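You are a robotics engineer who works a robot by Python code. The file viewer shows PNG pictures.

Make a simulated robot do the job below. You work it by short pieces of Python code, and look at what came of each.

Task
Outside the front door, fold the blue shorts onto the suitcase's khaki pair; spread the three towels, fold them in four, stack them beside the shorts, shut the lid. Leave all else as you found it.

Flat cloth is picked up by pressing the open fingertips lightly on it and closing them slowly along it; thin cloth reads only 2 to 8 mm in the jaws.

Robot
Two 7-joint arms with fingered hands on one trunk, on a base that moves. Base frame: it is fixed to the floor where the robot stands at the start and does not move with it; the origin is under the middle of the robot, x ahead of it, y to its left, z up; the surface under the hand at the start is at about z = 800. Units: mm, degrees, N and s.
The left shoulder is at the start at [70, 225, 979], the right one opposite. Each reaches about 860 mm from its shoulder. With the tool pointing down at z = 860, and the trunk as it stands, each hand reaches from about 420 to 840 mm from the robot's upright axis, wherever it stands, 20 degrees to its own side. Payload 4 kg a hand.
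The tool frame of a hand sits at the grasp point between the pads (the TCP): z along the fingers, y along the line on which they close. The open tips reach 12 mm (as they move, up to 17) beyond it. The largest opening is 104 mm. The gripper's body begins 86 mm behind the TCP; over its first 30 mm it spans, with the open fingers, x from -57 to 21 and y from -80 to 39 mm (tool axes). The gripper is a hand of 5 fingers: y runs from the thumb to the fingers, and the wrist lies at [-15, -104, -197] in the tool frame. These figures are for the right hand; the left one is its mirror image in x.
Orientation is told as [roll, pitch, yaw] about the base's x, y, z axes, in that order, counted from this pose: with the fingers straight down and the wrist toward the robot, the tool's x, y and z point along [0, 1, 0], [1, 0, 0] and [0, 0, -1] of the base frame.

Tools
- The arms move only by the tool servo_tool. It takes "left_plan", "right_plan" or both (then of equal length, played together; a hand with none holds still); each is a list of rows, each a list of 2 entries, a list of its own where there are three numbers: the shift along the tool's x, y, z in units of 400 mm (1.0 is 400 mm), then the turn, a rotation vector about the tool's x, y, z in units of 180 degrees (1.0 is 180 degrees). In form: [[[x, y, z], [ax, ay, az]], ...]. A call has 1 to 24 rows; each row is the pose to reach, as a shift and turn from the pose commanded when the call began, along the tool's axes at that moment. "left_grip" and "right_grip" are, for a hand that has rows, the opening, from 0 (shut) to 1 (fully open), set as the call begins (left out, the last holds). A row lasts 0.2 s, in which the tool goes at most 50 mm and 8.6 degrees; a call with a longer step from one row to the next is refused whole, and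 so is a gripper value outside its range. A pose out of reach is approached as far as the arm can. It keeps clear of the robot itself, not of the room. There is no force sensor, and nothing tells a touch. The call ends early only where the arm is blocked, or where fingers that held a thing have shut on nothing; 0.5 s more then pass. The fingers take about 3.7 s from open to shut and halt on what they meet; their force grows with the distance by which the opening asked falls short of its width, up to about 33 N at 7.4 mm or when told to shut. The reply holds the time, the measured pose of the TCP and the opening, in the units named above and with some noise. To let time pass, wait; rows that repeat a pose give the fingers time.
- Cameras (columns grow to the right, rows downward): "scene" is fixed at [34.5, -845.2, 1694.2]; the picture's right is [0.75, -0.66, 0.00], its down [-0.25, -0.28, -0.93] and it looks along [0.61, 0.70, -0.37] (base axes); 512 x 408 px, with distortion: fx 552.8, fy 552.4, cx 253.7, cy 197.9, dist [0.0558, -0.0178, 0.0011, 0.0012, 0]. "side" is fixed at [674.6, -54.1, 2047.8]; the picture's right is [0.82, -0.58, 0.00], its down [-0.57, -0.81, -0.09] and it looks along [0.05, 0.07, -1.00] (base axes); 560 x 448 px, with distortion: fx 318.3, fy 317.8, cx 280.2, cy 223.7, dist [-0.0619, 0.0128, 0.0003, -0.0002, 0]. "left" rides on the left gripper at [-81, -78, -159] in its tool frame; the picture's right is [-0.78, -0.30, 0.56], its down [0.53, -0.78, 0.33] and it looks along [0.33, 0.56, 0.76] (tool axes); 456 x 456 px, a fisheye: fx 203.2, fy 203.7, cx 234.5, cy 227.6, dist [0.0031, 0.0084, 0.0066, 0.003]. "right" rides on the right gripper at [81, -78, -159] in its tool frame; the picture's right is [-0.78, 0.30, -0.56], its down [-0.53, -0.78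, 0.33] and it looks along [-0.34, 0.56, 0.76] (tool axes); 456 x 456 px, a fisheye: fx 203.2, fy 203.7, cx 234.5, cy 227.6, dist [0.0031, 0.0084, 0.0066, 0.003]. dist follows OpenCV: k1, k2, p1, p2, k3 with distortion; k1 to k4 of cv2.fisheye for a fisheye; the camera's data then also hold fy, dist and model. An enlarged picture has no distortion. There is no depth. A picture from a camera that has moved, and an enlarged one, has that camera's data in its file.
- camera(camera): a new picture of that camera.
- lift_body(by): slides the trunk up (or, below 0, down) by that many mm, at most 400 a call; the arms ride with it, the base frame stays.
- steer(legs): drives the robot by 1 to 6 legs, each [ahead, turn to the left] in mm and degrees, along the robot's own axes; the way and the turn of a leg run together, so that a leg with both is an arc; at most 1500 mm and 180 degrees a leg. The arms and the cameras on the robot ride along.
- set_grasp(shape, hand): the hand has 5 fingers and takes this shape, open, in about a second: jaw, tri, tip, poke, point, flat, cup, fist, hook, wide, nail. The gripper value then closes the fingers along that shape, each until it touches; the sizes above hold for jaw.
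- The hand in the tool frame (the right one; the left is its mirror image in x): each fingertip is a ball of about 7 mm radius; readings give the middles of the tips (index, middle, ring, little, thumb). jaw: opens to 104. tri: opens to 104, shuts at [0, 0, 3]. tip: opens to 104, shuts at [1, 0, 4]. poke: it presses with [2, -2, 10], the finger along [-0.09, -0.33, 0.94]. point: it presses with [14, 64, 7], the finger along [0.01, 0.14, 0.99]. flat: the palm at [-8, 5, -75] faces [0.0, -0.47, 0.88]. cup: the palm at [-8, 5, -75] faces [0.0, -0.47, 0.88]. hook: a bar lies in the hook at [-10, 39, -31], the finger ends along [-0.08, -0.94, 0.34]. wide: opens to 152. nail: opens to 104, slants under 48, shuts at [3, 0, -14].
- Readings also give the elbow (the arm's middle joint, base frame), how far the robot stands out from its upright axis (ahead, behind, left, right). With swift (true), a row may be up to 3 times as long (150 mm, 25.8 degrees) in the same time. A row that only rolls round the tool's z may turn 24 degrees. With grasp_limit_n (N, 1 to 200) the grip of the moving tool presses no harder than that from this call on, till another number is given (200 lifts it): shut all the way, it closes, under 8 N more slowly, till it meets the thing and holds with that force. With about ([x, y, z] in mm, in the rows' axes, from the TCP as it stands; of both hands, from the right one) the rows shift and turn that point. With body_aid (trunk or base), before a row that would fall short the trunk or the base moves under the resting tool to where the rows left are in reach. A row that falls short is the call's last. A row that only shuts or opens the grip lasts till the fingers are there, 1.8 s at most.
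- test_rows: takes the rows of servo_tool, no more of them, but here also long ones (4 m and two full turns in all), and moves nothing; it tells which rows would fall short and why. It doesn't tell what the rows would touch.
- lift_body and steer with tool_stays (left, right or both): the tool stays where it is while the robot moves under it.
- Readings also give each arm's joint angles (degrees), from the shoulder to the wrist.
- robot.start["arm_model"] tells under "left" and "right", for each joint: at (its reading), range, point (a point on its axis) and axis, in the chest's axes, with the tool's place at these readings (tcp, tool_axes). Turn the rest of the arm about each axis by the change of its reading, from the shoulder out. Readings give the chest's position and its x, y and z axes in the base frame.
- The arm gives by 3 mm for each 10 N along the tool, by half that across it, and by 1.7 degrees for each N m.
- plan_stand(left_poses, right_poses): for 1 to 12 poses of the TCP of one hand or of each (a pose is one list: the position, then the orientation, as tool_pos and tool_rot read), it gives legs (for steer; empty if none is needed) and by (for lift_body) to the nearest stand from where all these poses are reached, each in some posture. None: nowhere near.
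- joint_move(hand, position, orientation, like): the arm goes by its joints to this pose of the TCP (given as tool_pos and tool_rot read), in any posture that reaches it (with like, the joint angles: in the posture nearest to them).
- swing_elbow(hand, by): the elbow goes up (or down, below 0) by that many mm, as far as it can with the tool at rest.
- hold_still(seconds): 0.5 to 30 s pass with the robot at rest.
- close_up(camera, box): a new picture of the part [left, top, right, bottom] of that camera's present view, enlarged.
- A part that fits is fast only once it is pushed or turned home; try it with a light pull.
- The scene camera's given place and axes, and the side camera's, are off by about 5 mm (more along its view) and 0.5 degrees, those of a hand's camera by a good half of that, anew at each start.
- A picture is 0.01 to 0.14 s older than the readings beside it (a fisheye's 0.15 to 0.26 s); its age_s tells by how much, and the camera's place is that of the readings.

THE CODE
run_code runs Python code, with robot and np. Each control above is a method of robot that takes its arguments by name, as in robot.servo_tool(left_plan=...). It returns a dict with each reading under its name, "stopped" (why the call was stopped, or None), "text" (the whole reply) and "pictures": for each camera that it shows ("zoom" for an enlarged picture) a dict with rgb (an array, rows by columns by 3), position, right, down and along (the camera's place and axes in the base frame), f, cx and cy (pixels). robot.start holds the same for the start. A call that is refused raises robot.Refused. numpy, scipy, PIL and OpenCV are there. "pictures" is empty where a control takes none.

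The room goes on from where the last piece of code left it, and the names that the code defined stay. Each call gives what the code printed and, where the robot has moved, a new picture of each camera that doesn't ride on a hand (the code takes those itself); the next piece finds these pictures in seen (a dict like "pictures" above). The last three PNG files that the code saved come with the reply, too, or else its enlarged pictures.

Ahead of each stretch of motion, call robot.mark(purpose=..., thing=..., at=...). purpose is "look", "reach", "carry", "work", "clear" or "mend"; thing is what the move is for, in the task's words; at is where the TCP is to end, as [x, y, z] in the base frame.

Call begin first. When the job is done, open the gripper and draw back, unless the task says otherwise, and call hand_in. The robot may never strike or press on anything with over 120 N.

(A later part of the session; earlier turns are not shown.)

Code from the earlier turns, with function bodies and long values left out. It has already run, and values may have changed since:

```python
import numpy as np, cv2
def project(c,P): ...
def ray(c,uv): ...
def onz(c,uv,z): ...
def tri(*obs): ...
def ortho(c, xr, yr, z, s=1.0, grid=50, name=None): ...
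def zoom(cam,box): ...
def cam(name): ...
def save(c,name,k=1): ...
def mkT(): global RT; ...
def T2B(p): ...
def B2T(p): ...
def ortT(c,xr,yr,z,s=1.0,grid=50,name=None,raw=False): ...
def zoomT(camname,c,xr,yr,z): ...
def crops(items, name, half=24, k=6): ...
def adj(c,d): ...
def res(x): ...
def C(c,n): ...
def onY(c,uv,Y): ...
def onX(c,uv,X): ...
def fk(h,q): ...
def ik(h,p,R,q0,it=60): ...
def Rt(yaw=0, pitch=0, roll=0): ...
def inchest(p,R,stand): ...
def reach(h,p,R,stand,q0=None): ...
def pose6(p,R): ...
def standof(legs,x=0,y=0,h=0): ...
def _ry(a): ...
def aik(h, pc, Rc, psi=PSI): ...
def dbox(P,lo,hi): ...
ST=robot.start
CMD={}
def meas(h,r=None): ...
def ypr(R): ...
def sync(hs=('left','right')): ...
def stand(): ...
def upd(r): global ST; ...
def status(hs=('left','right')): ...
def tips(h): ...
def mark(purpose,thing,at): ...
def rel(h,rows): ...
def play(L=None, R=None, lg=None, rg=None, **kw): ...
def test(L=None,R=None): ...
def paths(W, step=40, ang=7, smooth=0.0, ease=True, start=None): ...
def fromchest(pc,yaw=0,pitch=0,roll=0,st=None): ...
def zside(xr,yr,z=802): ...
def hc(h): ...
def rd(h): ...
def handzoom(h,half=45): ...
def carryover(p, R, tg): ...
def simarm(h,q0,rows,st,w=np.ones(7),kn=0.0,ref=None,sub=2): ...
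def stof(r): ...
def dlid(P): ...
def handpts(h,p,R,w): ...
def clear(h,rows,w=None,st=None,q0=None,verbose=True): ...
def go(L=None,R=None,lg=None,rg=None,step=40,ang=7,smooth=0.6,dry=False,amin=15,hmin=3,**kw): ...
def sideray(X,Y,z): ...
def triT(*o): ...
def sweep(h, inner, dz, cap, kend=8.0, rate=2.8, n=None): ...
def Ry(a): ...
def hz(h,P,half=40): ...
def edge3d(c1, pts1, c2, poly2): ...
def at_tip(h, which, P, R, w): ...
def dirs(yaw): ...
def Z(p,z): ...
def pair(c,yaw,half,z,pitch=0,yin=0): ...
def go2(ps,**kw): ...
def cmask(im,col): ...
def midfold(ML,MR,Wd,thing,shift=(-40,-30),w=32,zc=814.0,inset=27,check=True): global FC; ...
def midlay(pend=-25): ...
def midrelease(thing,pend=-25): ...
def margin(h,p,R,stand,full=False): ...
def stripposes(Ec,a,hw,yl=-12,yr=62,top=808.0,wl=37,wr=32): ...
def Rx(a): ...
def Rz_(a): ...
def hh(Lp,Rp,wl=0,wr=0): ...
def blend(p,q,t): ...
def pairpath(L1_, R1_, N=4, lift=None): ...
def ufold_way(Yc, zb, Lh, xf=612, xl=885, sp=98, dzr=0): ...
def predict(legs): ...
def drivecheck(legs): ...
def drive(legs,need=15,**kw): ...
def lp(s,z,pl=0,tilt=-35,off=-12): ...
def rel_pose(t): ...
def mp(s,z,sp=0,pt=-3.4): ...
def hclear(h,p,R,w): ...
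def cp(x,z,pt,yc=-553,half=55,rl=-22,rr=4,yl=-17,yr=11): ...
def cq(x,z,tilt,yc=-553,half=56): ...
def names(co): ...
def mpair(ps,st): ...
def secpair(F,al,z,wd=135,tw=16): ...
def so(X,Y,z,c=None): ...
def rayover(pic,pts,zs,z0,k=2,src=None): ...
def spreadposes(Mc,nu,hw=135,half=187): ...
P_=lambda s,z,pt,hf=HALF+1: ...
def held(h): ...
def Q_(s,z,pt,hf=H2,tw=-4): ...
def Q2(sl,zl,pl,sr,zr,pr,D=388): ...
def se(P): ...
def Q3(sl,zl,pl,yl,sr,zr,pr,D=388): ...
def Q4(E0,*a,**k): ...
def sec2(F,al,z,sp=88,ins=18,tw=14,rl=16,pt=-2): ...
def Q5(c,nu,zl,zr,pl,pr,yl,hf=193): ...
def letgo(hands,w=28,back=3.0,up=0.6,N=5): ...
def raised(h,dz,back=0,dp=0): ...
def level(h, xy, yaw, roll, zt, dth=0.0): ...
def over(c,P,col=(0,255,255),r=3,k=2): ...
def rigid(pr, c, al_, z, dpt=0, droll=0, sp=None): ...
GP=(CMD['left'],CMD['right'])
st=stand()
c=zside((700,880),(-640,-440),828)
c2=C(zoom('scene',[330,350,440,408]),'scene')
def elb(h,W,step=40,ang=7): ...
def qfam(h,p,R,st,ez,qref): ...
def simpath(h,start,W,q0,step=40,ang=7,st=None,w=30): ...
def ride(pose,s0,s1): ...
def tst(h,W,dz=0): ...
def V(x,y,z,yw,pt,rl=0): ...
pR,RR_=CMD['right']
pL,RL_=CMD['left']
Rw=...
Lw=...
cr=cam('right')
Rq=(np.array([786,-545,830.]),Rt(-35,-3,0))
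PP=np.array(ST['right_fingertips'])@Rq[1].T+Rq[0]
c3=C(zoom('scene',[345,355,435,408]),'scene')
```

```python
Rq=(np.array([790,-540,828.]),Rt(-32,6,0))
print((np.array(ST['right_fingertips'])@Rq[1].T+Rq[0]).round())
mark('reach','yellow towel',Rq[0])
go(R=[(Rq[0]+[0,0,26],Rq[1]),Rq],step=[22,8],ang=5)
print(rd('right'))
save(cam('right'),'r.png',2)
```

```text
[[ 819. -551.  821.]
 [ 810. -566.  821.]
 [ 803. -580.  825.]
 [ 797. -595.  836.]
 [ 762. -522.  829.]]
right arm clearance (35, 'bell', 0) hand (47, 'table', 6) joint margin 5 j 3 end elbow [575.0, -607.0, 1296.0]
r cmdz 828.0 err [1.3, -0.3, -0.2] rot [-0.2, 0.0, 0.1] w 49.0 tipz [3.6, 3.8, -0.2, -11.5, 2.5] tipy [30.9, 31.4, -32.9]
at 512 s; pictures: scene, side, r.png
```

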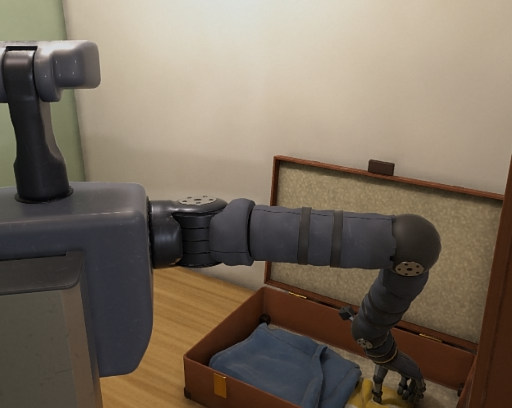

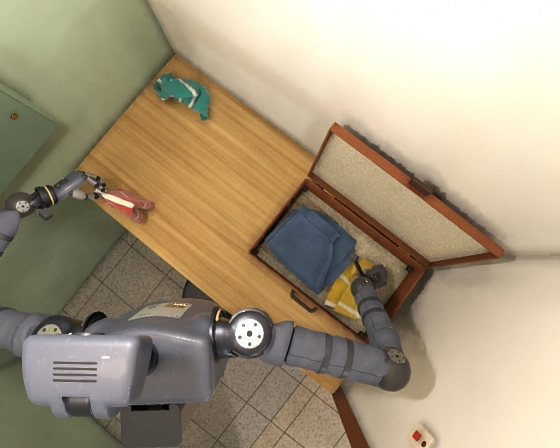

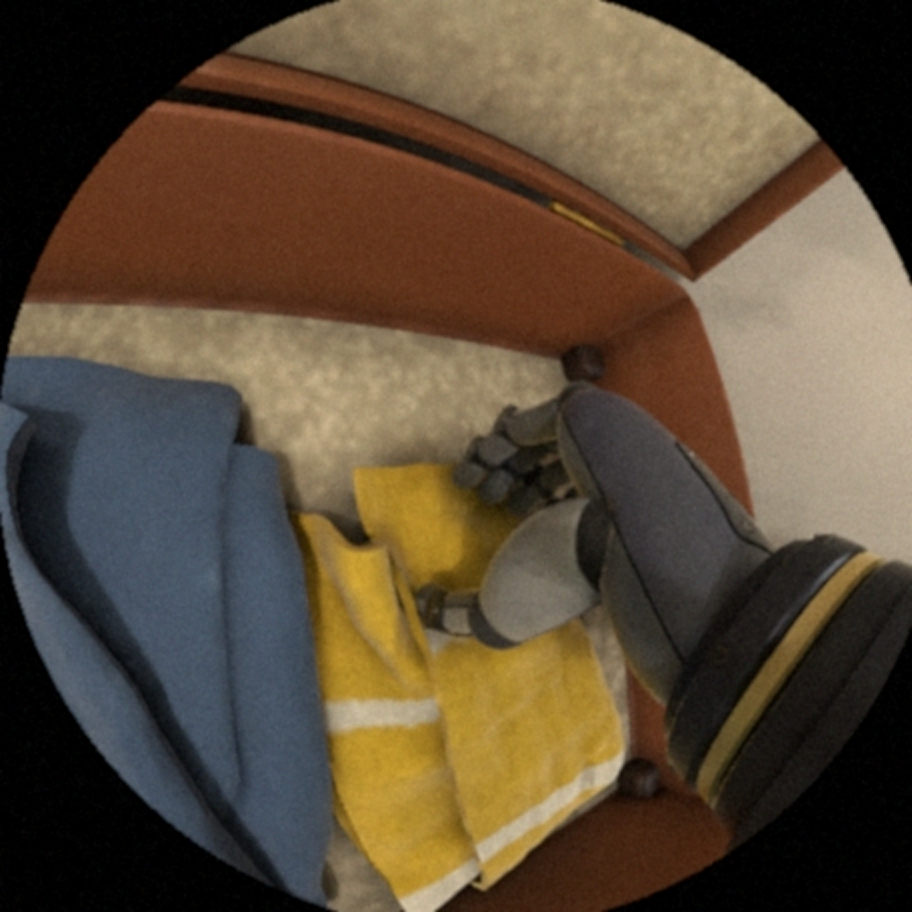

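```python
play(R=[(Rq[0]+[0,0,-2.2],Rq[1])]); print(rd('right'))
mark('mend','yellow towel',Rq[0])
play(R=[CMD['right']]*3,rg=0)
print(rd('right')); print(held('right'))
save(cam('right'),'r.png',2)
liftW=[V(790,-540,900,-35,-2),V(795,-545,1000,-37,-12,2),V(810,-545,1150,-43,-22,8),V(830,-520,1320,-40,-35,18),V(855,-300,1325,10,-35,18),V(845,-70,1290,40,-30,12),V(730,80,1040,55,-18,6),V(600,215,830,60,-8,0)]
print(tst('right',liftW)); elb('right',liftW)
```

```text
r cmdz 825.8 err [1.2, -0.5, 0.5] rot [-0.3, -0.1, 0.1] w 50.5 tipz [3.7, 3.8, -0.2, -11.5, 2.5] tipy [32.3, 31.4, -32.9]
r cmdz 825.8 err [1.3, -0.3, -0.1] rot [-0.3, 0.0, 0.1] w 0.0 tipz [4.0, 4.9, 0.2, -11.8, 3.0] tipy [2.8, 4.6, -13.7]
(18.3, -13.7)
every row is in reach
right arm clearance (34, 'bell', 3) hand (49, 'table', 41) joint margin 0 j 2 end elbow [638.0, -201.0, 1043.0]
[[574.0, -607.0, 1311.0], [495.0, -623.0, 1352.0], [436.0, -616.0, 1390.0], [407.0, -606.0, 1413.0], [398.0, -612.0, 1390.0], [391.0, -617.0, 1366.0], [426.0, -620.0, 1373.0], [511.0, -614.0, 1380.0], [640.0, -568.0, 1344.0], [715.0, -499.0, 1275.0], [739.0, -441.0, 1213.0], [738.0, -377.0, 1149.0], [712.0, -306.0, 1093.0], [667.0, -237.0, 1054.0]]
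[ 37.  12. -74.  86.   1. -60.  61.]
at 516 s; pictures: scene, side, r.png
```

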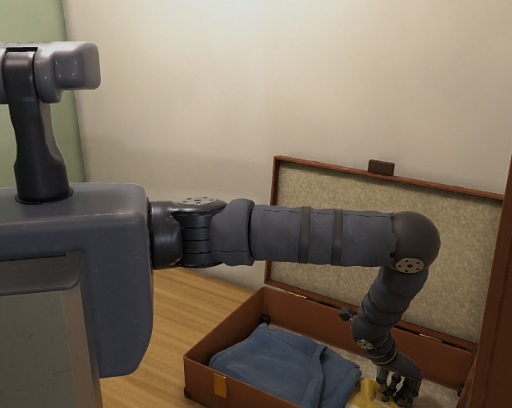

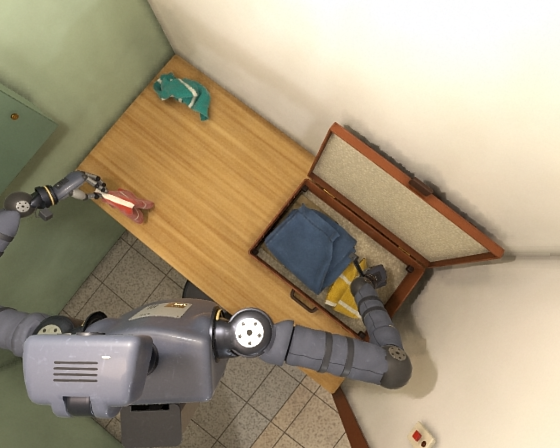

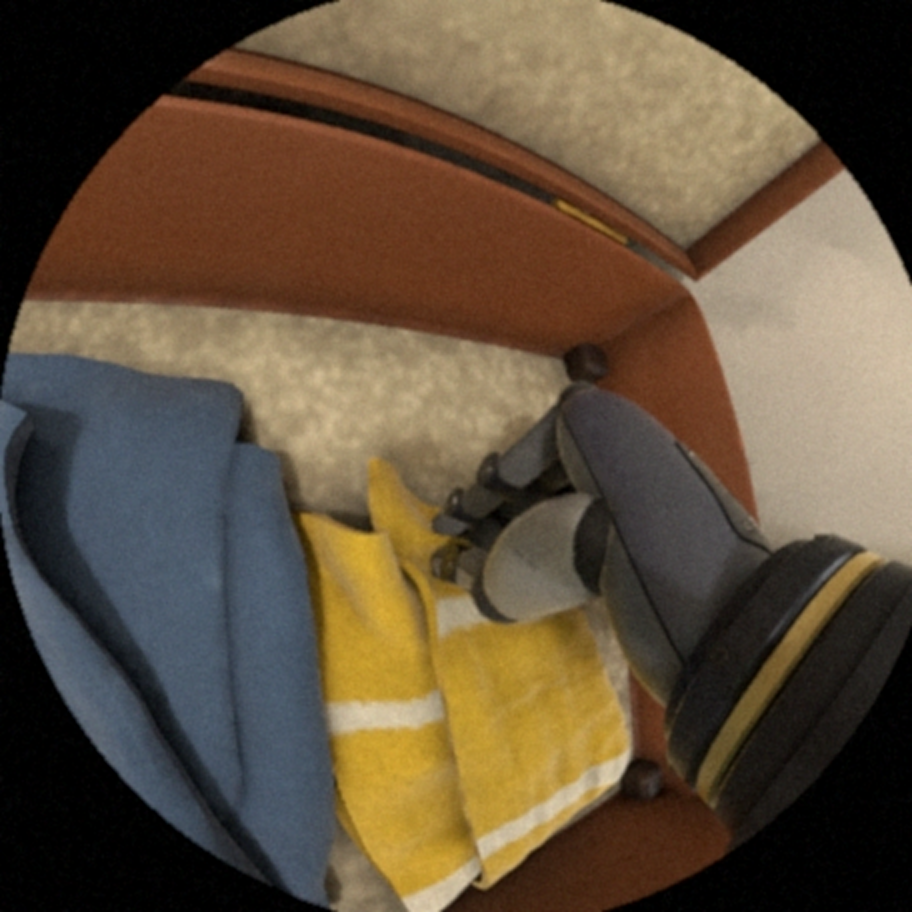

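```python
mark('mend','yellow towel',liftW[3][0])
go(R=liftW[:4],step=[18,28,36,36],ang=7)
status(); print(held('right'),held('left'))
save(cam('right'),'r.png',2)
save(C(zoom('scene',[260,120,512,408]),'scene'),'a.png',1.6)
```

```text
right arm clearance (34, 'bell', 6) hand (56, 'table', 0) joint margin 0 j 2 end elbow [395.0, -614.0, 1380.0]
t 520.8 stand [250.5, -179.0, 42.1, 1297.7]
  left [435.2, 329.5, 1062.0] [12.0, -7.9, -28.0] err [0.2, -0.5, 0.0] w 0.0 elbow [-3.0, 326.0, 1274.0] q [72, 79, -85, 109, 121, -37, -14]
  right [830.8, -520.8, 1319.5] [-40.2, -34.9, 18.2] err [0.8, -0.8, -0.5] w 0.0 elbow [432.0, -625.0, 1249.0] q [104, 140, -65, 138, 44, -81, 70]
(17.1, -11.7) (18.5, -13.1)
at 521 s; pictures: scene, side, r.png, a.png
```

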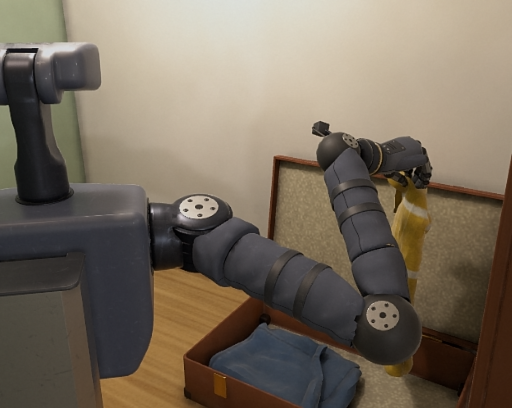

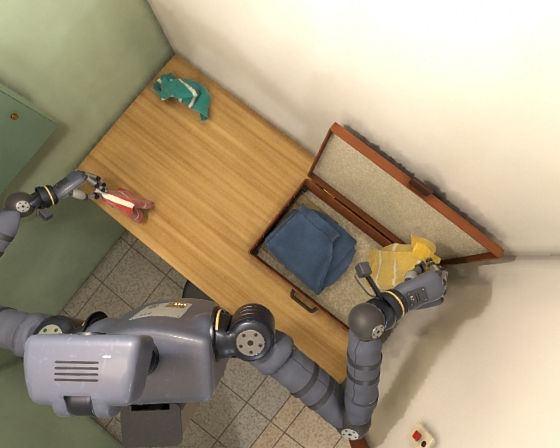

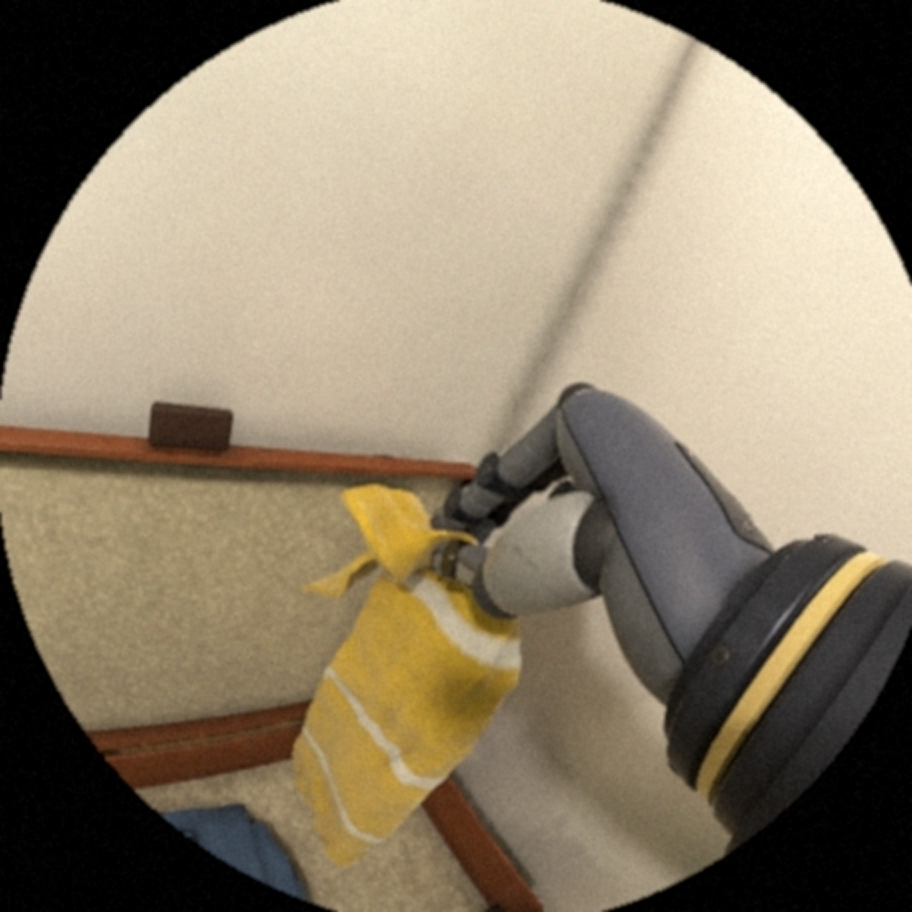

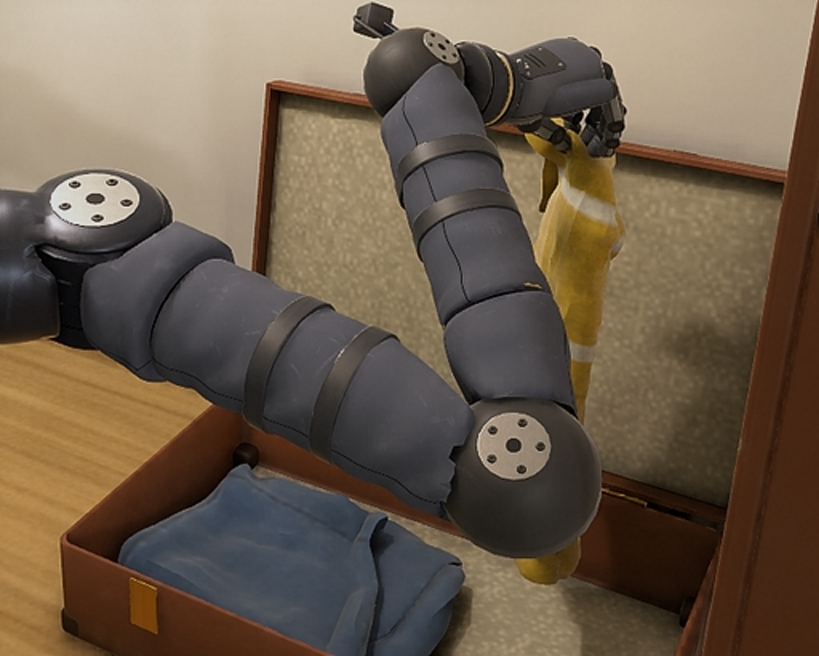

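```python
CW=[V(845,-420,1345,-15,-35,18),V(850,-260,1350,25,-35,18),V(825,-110,1345,70,-32,14),V(785,-60,1270,100,-28,8)]
LW=[V(768,-50,1205,108,-25,5),V(735,40,1100,110,-22,3),V(680,185,950,110,-20,0),V(628,325,838,110,-18,0)]
print(tst('right',CW+LW)); elb('right',CW+LW)
print([round(margin('right',*w,stand())) for w in CW+LW])
```

```text
every row is in reach
right arm clearance (32, 'bell', 3) hand (51, 'table', 35) joint margin 5 j 4 end elbow [651.0, -98.0, 1126.0]
[[435.0, -626.0, 1249.0], [467.0, -626.0, 1250.0], [504.0, -623.0, 1252.0], [556.0, -611.0, 1263.0], [613.0, -588.0, 1278.0], [673.0, -546.0, 1300.0], [704.0, -514.0, 1310.0], [728.0, -483.0, 1306.0], [760.0, -423.0, 1292.0], [780.0, -337.0, 1266.0], [770.0, -241.0, 1224.0], [712.0, -149.0, 1158.0]]
[ 59.   1. -90.  39. 127. -25. -71.]
[7, 15, 33, 37, 34, 37, 47, 11]
at 525 s; pictures: scene, side
```

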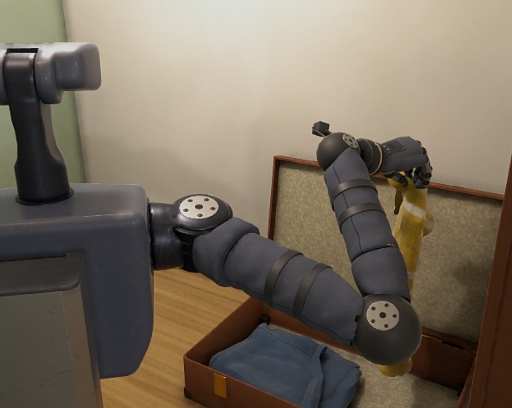

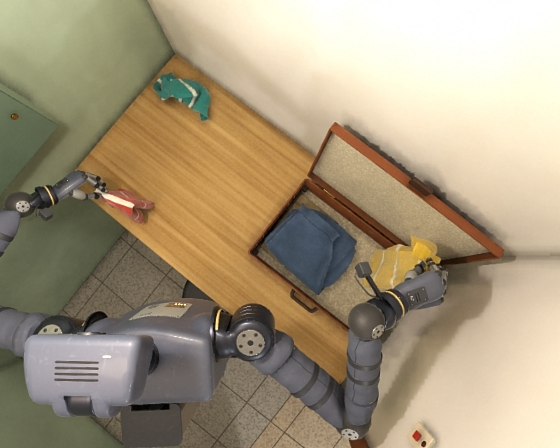

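```python
mark('mend','yellow towel',CW[-1][0])
go(R=CW,step=36,ang=7.5)
print(held('right'))
save(cam('left'),'l.png',2); save(cam('right'),'r.png',2)
```

```text
right arm clearance (31, 'bell', 2) hand (130, 'wallB', 11) joint margin 5 j 4 end elbow [717.0, -498.0, 1312.0]
(13.3, -10.4)
at 530 s; pictures: scene, side, l.png, r.png
```

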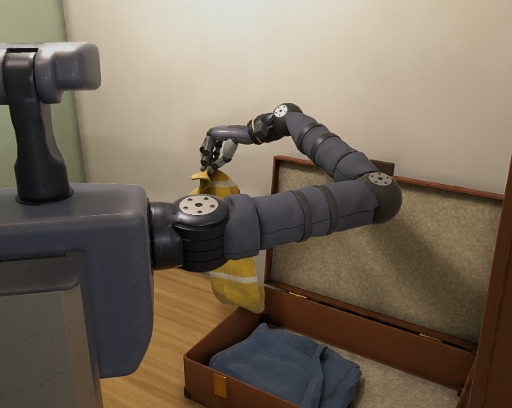

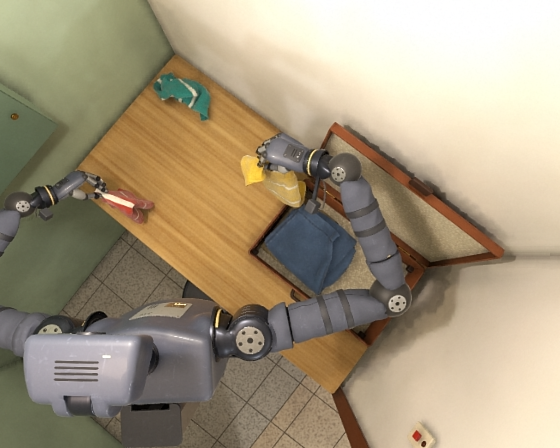

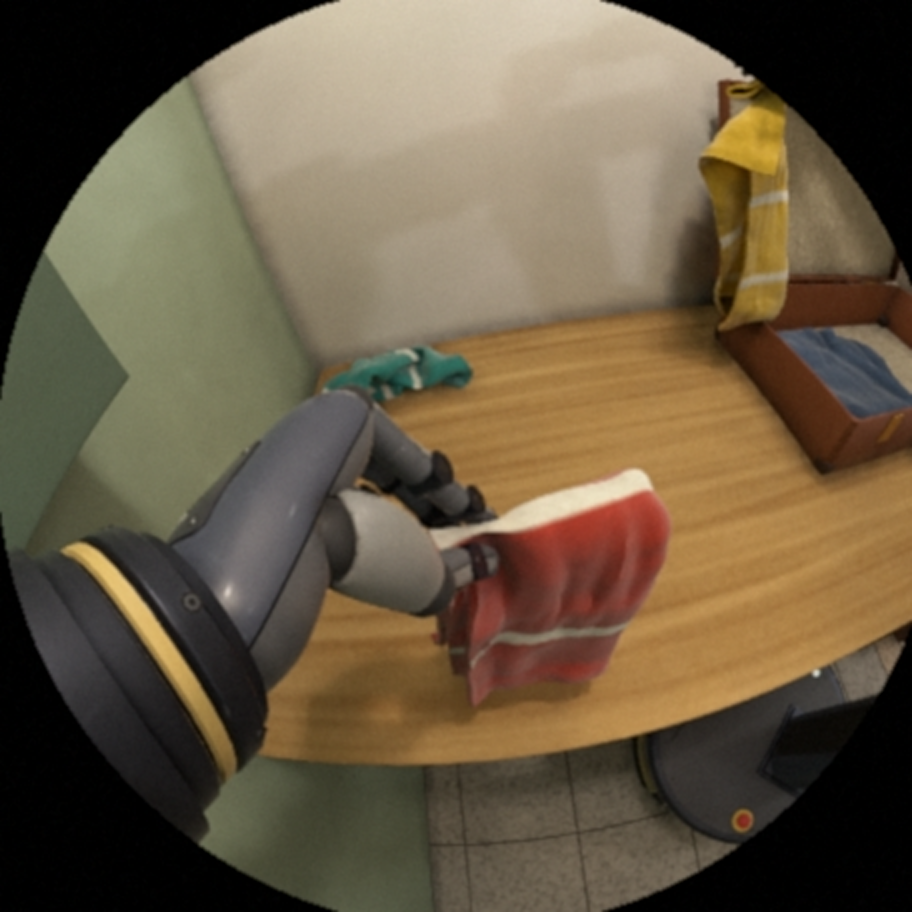

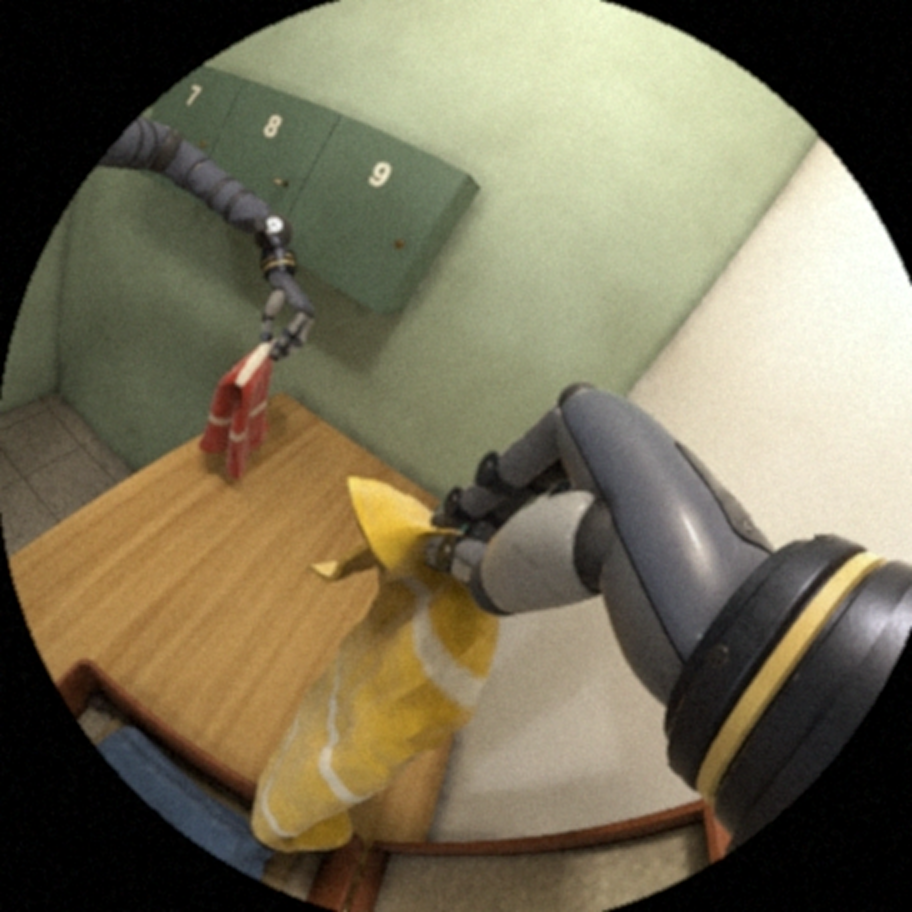

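```python
LW=[V(835,-10,1268,112,-26,5),V(830,30,1195,120,-24,3),V(765,110,1075,124,-22,2),V(685,212,945,125,-20,0),V(603,312,836,125,-18,0)]
print(tst('right',LW)); print([round(margin('right',*w,stand())) for w in LW])
mark('mend','yellow towel',LW[-1][0])
go(R=LW,step=28,ang=7)
print(held('right'))
c=zside((480,1000),(-130,420),812); ortT(c,(480,1000),(-130,420),812,s=1.5,name='a.png')
save(cam('left'),'l.png',2); save(cam('right'),'r.png',2)
```

```text
every row is in reach
[13, 10, 29, 37, 5]
right arm clearance (33, 'wallB', 5) hand (49, 'table', 24) joint margin 19 j 2 end elbow [633.0, -79.0, 1129.0]
(13.3, -10.4)
at 537 s; pictures: scene, side, a.png, l.png, r.png
```

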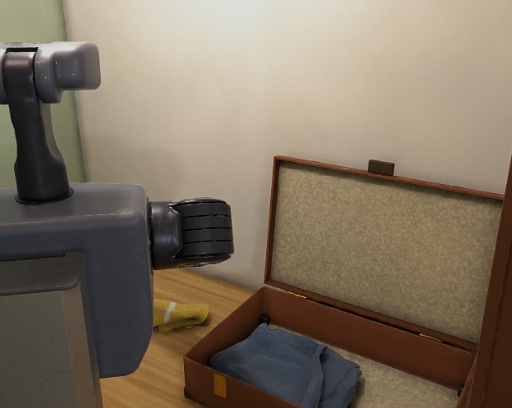

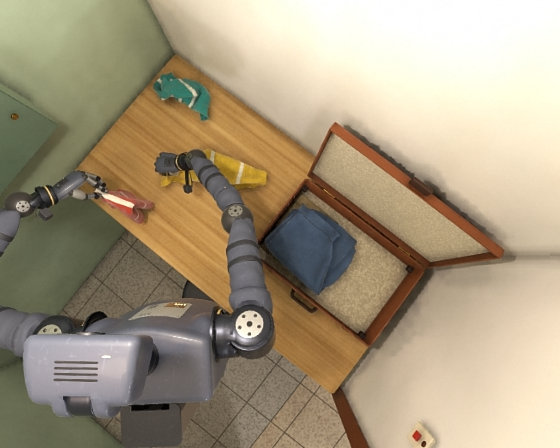

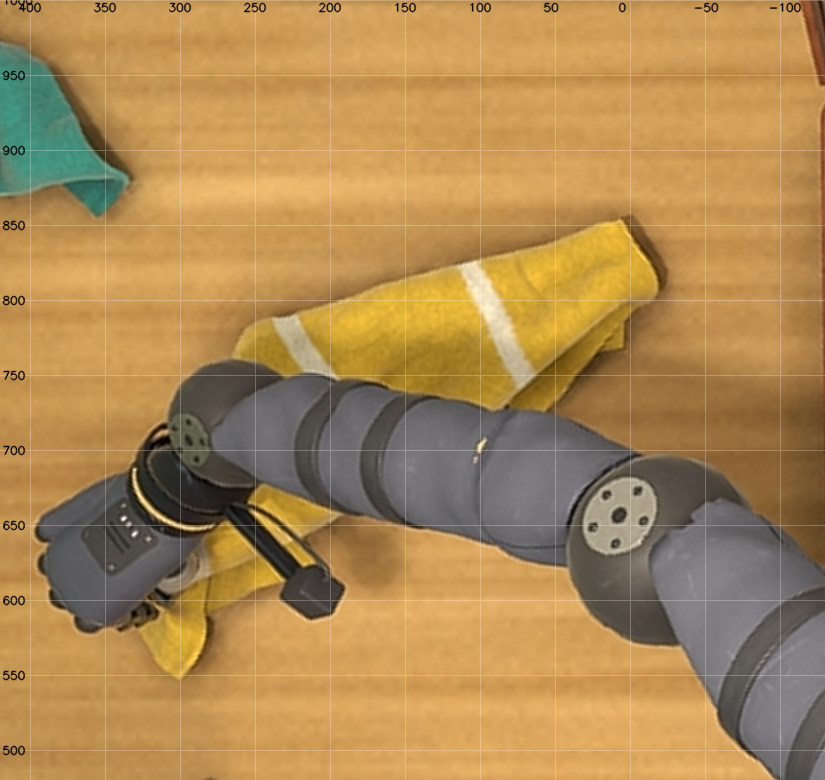

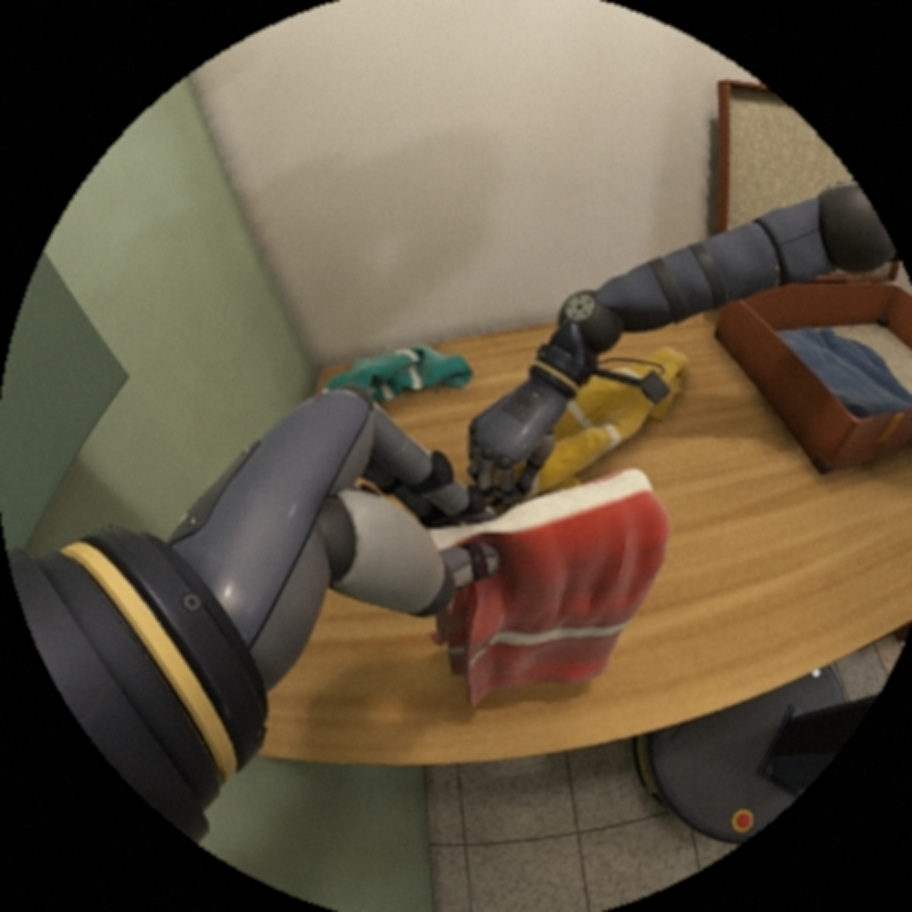

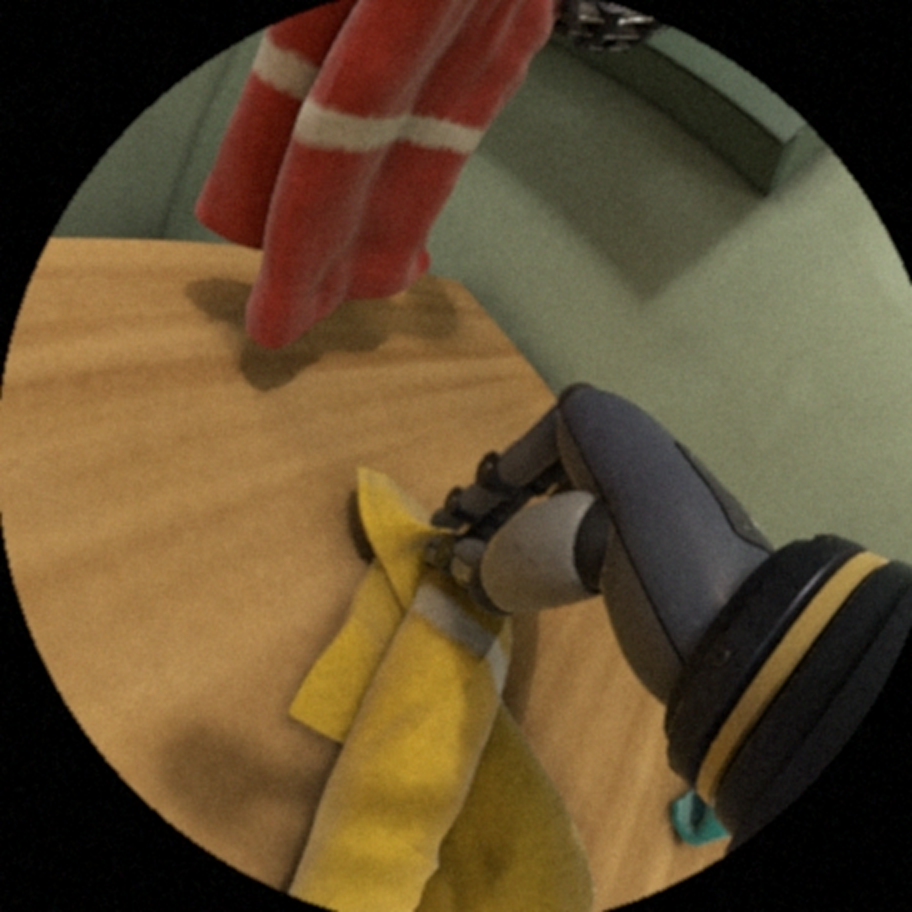

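```python
mark('clear','yellow towel',CMD['right'][0]+[20,-40,110])
p,R=CMD['right']
play(R=[(p+[0,0,-1.5*i],R) for i in range(1,5)],rg=34)
go(R=[(p+[4,-6,45],R),V(640,220,960,100,-16,4),V(690,60,1085,70,-14,12)],step=[18,30,36],ang=7)
cl=cam('left'); c=zside((380,520),(190,370),1065); save(c,'a.png',1.5)
z1=zoom('left',[205,200,355,350]); save(z1,'l.png',1.7)
cr=cam('right'); save(cr,'r.png',2); status()
```

```text
right arm clearance (139, 'table', 0) hand (49, 'table', 0) joint margin 0 j 3 end elbow [728.0, -309.0, 1482.0]
t 542.5 stand [250.9, -179.0, 42.1, 1298.6]
  left [435.5, 329.5, 1061.8] [12.0, -7.9, -28.0] err [0.5, -0.5, -0.2] w 0.0 elbow [-3.0, 326.0, 1275.0] q [72, 79, -85, 109, 121, -37, -14]
  right [690.4, 58.8, 1084.2] [70.0, -14.1, 11.9] err [0.4, -1.2, -0.8] w 35.0 elbow [759.0, -402.0, 1224.0] q [62, 61, -70, 128, 51, -48, 48]
at 543 s; pictures: scene, side, a.png, l.png, r.png
```

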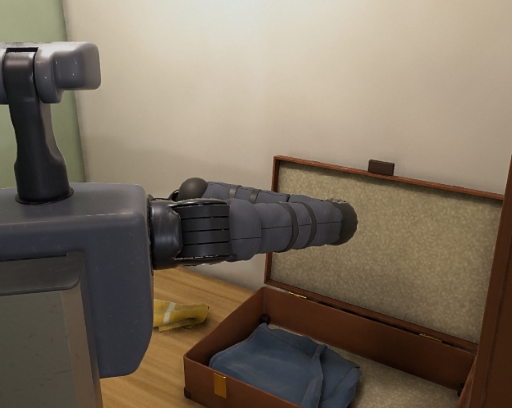

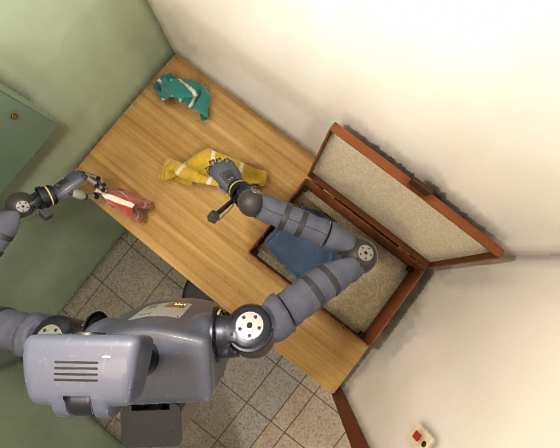

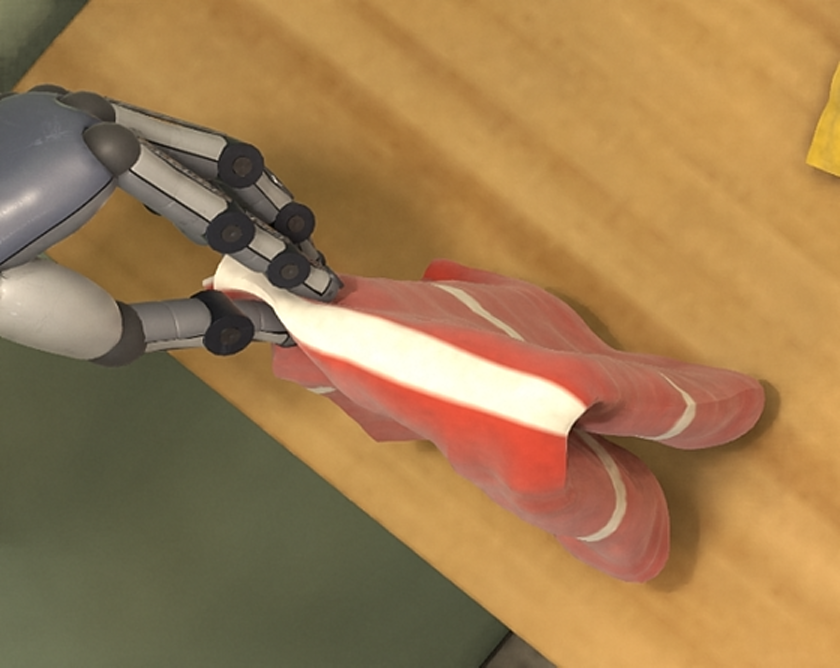

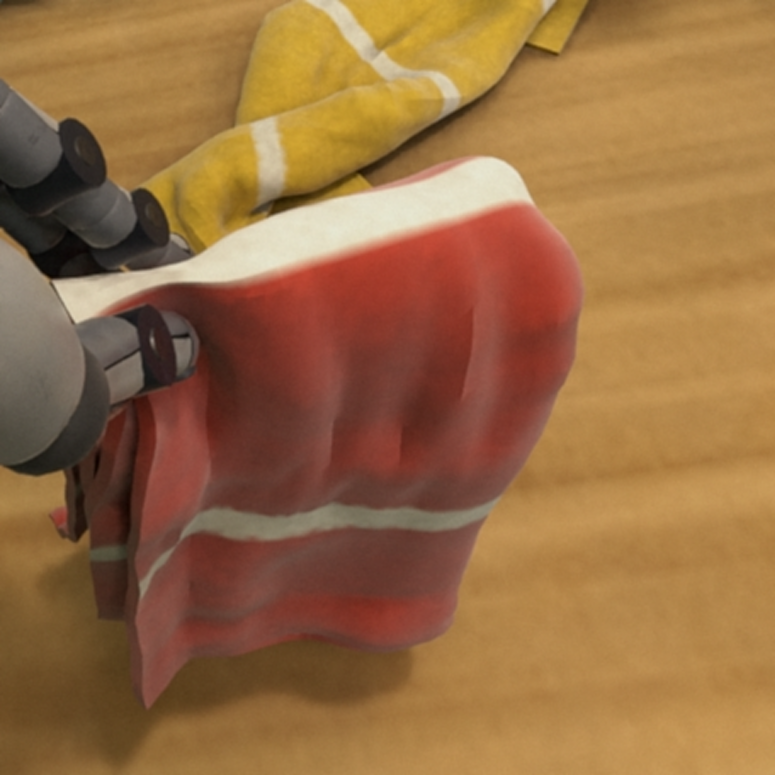

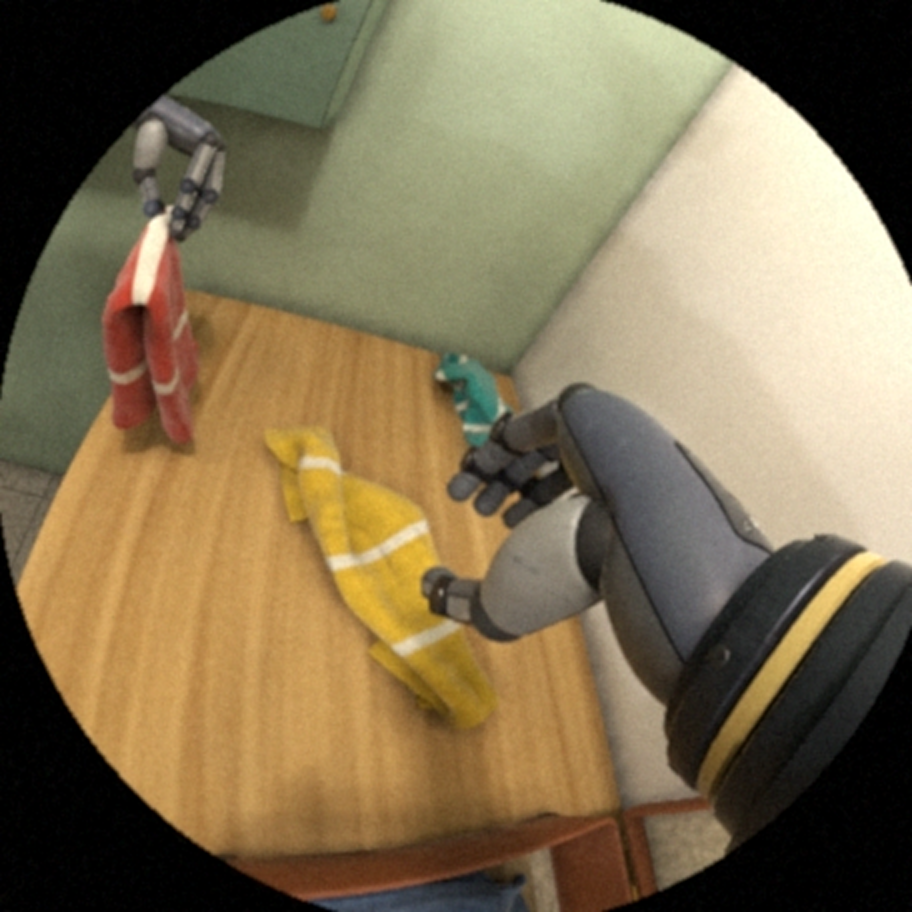

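```python
Pe=triT((c,(577/1.5,418/1.5)),(z1,(510/1.7,175/1.7)),(cr,(141/2,304/2))); print(Pe)
Pn=triT((c,(565/1.5,486/1.5)),(z1,(582/1.7,285/1.7)),(cr,(107/2,303/2))); print(Pn)
pl,Rl=meas('left'); d=Pe[0]-pl; print(d.round(1), np.linalg.norm(d), np.degrees(np.arctan2(d[0],-d[1])))
print((GP[1][0]-GP[0][0])@GP[0][1], d@Rl)
```

```text
(array([ 457.1,  230.7, 1042.6]), array([0.2, 4.7, 4.6]))
(array([ 430.1,  223. , 1037.4]), array([5.1, 3.5, 5.9]))
[ 21.6 -98.8 -19.2] 102.9641574844704 12.329133240219042
[-81.42230281  16.47509852  26.72784056] [-80.3500957   -2.06335439  64.35233031]
at 543 s; pictures: none, as the robot has not moved
```

```python
al=50; n_,e_=dirs(al); Lc=np.array([610,95,1125.])
for rl,dzr in ((-28,-30),(-36,-20)):
    for tw,rr in ((10,16),(16,16),(10,22),(20,10)):
        Lp=(Lc,Rt(al,-8,rl)); Rp=(Lc+85*e_+[0,0,dzr],Rt(al+tw,-6,rr)); print(rl,tw,rr,hh(Lp,Rp,0,70),round(margin('left',*Lp,st)),round(margin('right',*Rp,st)))
```

```text
-28 10 16 29 12 12
-28 16 16 39 12 14
-28 10 22 46 12 14
-28 20 10 32 12 14
-36 10 16 50 10 12
-36 16 16 56 10 14
-36 10 22 60 10 13
-36 20 10 51 10 14
at 543 s; pictures: none, as the robot has not moved
```

```python
status(); print(held('left'))
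al=50; n_,e_=dirs(al); Lc=np.array([585,115,1090.])
Lp=(Lc,Rt(al,-8,-32)); Rg=(Lc+85*e_+[0,0,-25],Rt(al+13,-6,15)); Rpre=(Rg[0]+55*e_+[0,0,32],Rg[1])
Lw=[V(510,225,1080,32,-8,-30),Lp]; Rw=[((CMD['right'][0]+Rpre[0])/2+[10,-10,5],Rt(66,-10,14)),Rpre]
o=paths({'left':Lw,'right':Rw},28,6,0.6); print([hh(a,b,0,70) for a,b in zip(o['left'],o['right'])])
mark('reach','red towel',Rg[0])
go(L=Lw,R=Rw,rg=70,step=28,ang=6)
cl=cam('left'); cr=cam('right')
save(cl,'l.png',2); save(cr,'r.png',2); print(held('left'))
```

```text
t 542.5 stand [250.9, -179.0, 42.1, 1298.6]
  left [435.5, 329.5, 1061.8] [12.0, -7.9, -28.0] err [0.5, -0.5, -0.2] w 0.0 elbow [-3.0, 326.0, 1275.0] q [72, 79, -85, 109, 121, -37, -14]
  right [690.4, 58.8, 1084.2] [70.0, -14.1, 11.9] err [0.4, -1.2, -0.8] w 35.0 elbow [759.0, -402.0, 1224.0] q [62, 61, -70, 128, 51, -48, 48]
(18.5, -13.1)
[312, 294, 277, 258, 238, 216, 191, 167, 141, 109, 93]
left arm clearance (86, 'box', 0) hand (113, 'box', 0) joint margin 7 j 4 end elbow [227.0, 339.0, 1194.0]
right arm clearance (162, 'lid', 0) hand (213, 'cleft', 10) joint margin 13 j 4 end elbow [757.0, -418.0, 1241.0]
(20.2, -12.9)
at 545 s; pictures: scene, side, l.png, r.png
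```

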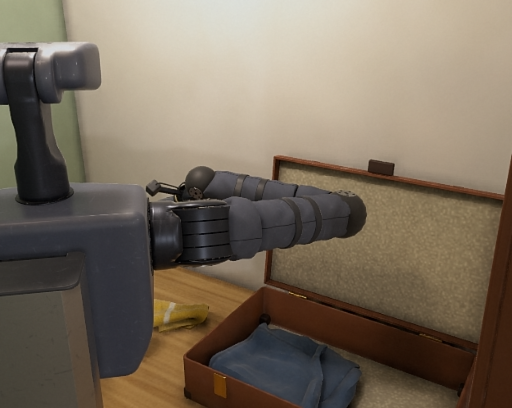

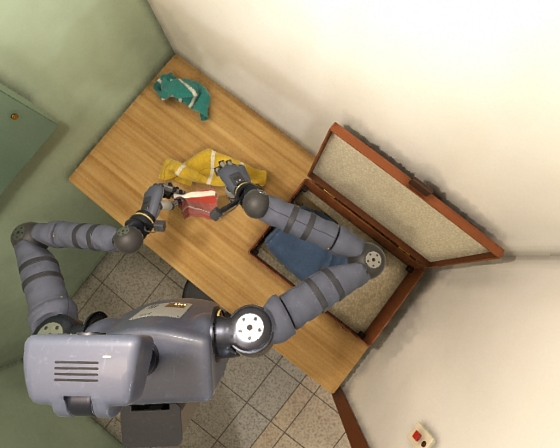

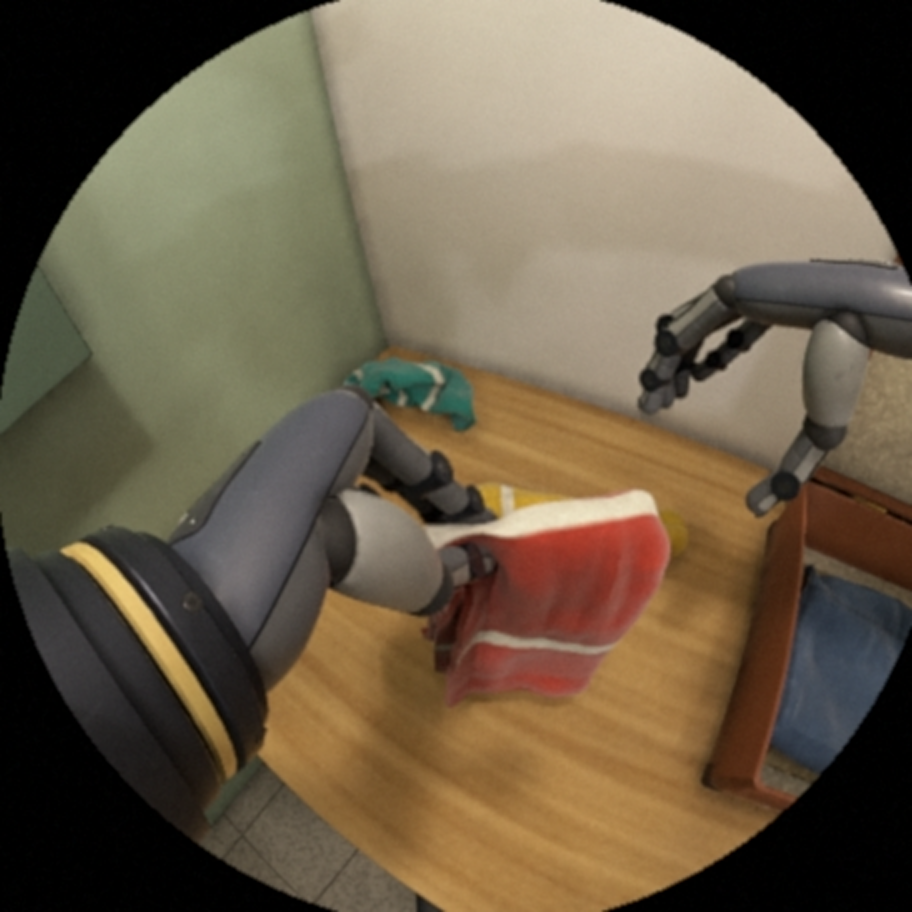

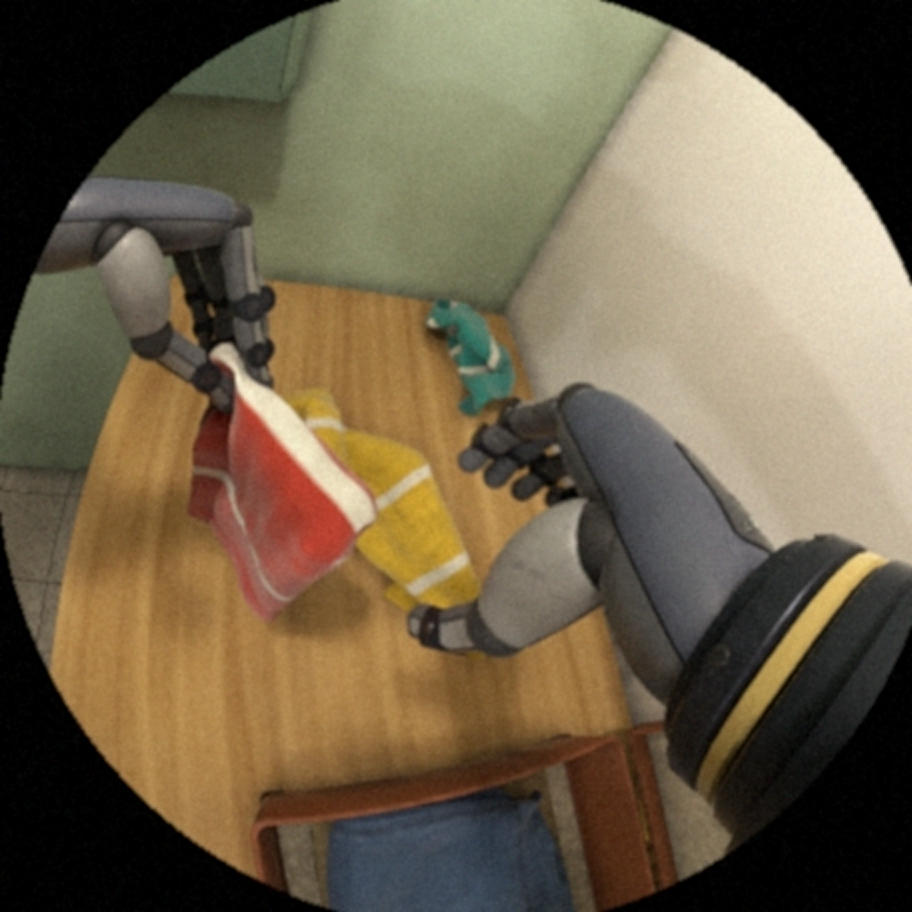

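```python
Pe=triT((cl,(648/2,503/2)),(cr,(366/2,522/2))); print(Pe)
pl,Rl=meas('left'); d=Pe[0]-pl; print((d@n_).round(1),(d@e_).round(1),d[2].round(1))
Pm=triT((cl,(497/2,527/2)),(cr,(243/2,385/2))); d2=Pm[0]-pl; print(Pm,(d2@n_).round(1),(d2@e_).round(1),d2[2].round(1))
```

```text
(array([ 652.1,   42.4, 1071.5]), array([2.8, 2.8]))
-12.2 97.2 -18.7
(array([ 583.6,   98.7, 1104. ]), array([1.8, 1.8])) -13.1 8.6 13.8
at 545 s; pictures: none, as the robot has not moved
```

```python
Rg=(pl-8*n_+79*e_+[0,0,-27],Rt(al+12,-6,16)); print(hh(CMD['left'],Rg,0,70))
go(R=[(Rg[0]+14*e_+[0,0,22],Rg[1]),Rg],step=[18,10],ang=5)
play(R=[CMD['right']]*7,rg=0)
print(rd('right')); print(held('left'),held('right'))
save(cam('left'),'l.png',2); save(cam('right'),'r.png',2)
```

```text
38
right arm clearance (153, 'lid', 6) hand (209, 'cleft', 6) joint margin 11 j 4 end elbow [765.0, -369.0, 1211.0]
r cmdz 1063.2 err [1.2, -0.5, -0.3] rot [-0.2, 0.1, -0.2] w 0.0 tipz [3.7, 4.5, 0.1, -10.9, 2.7] tipy [3.1, 4.6, -14.8]
(20.2, -12.9) (19.4, -14.8)
at 553 s; pictures: scene, side, l.png, r.png
```

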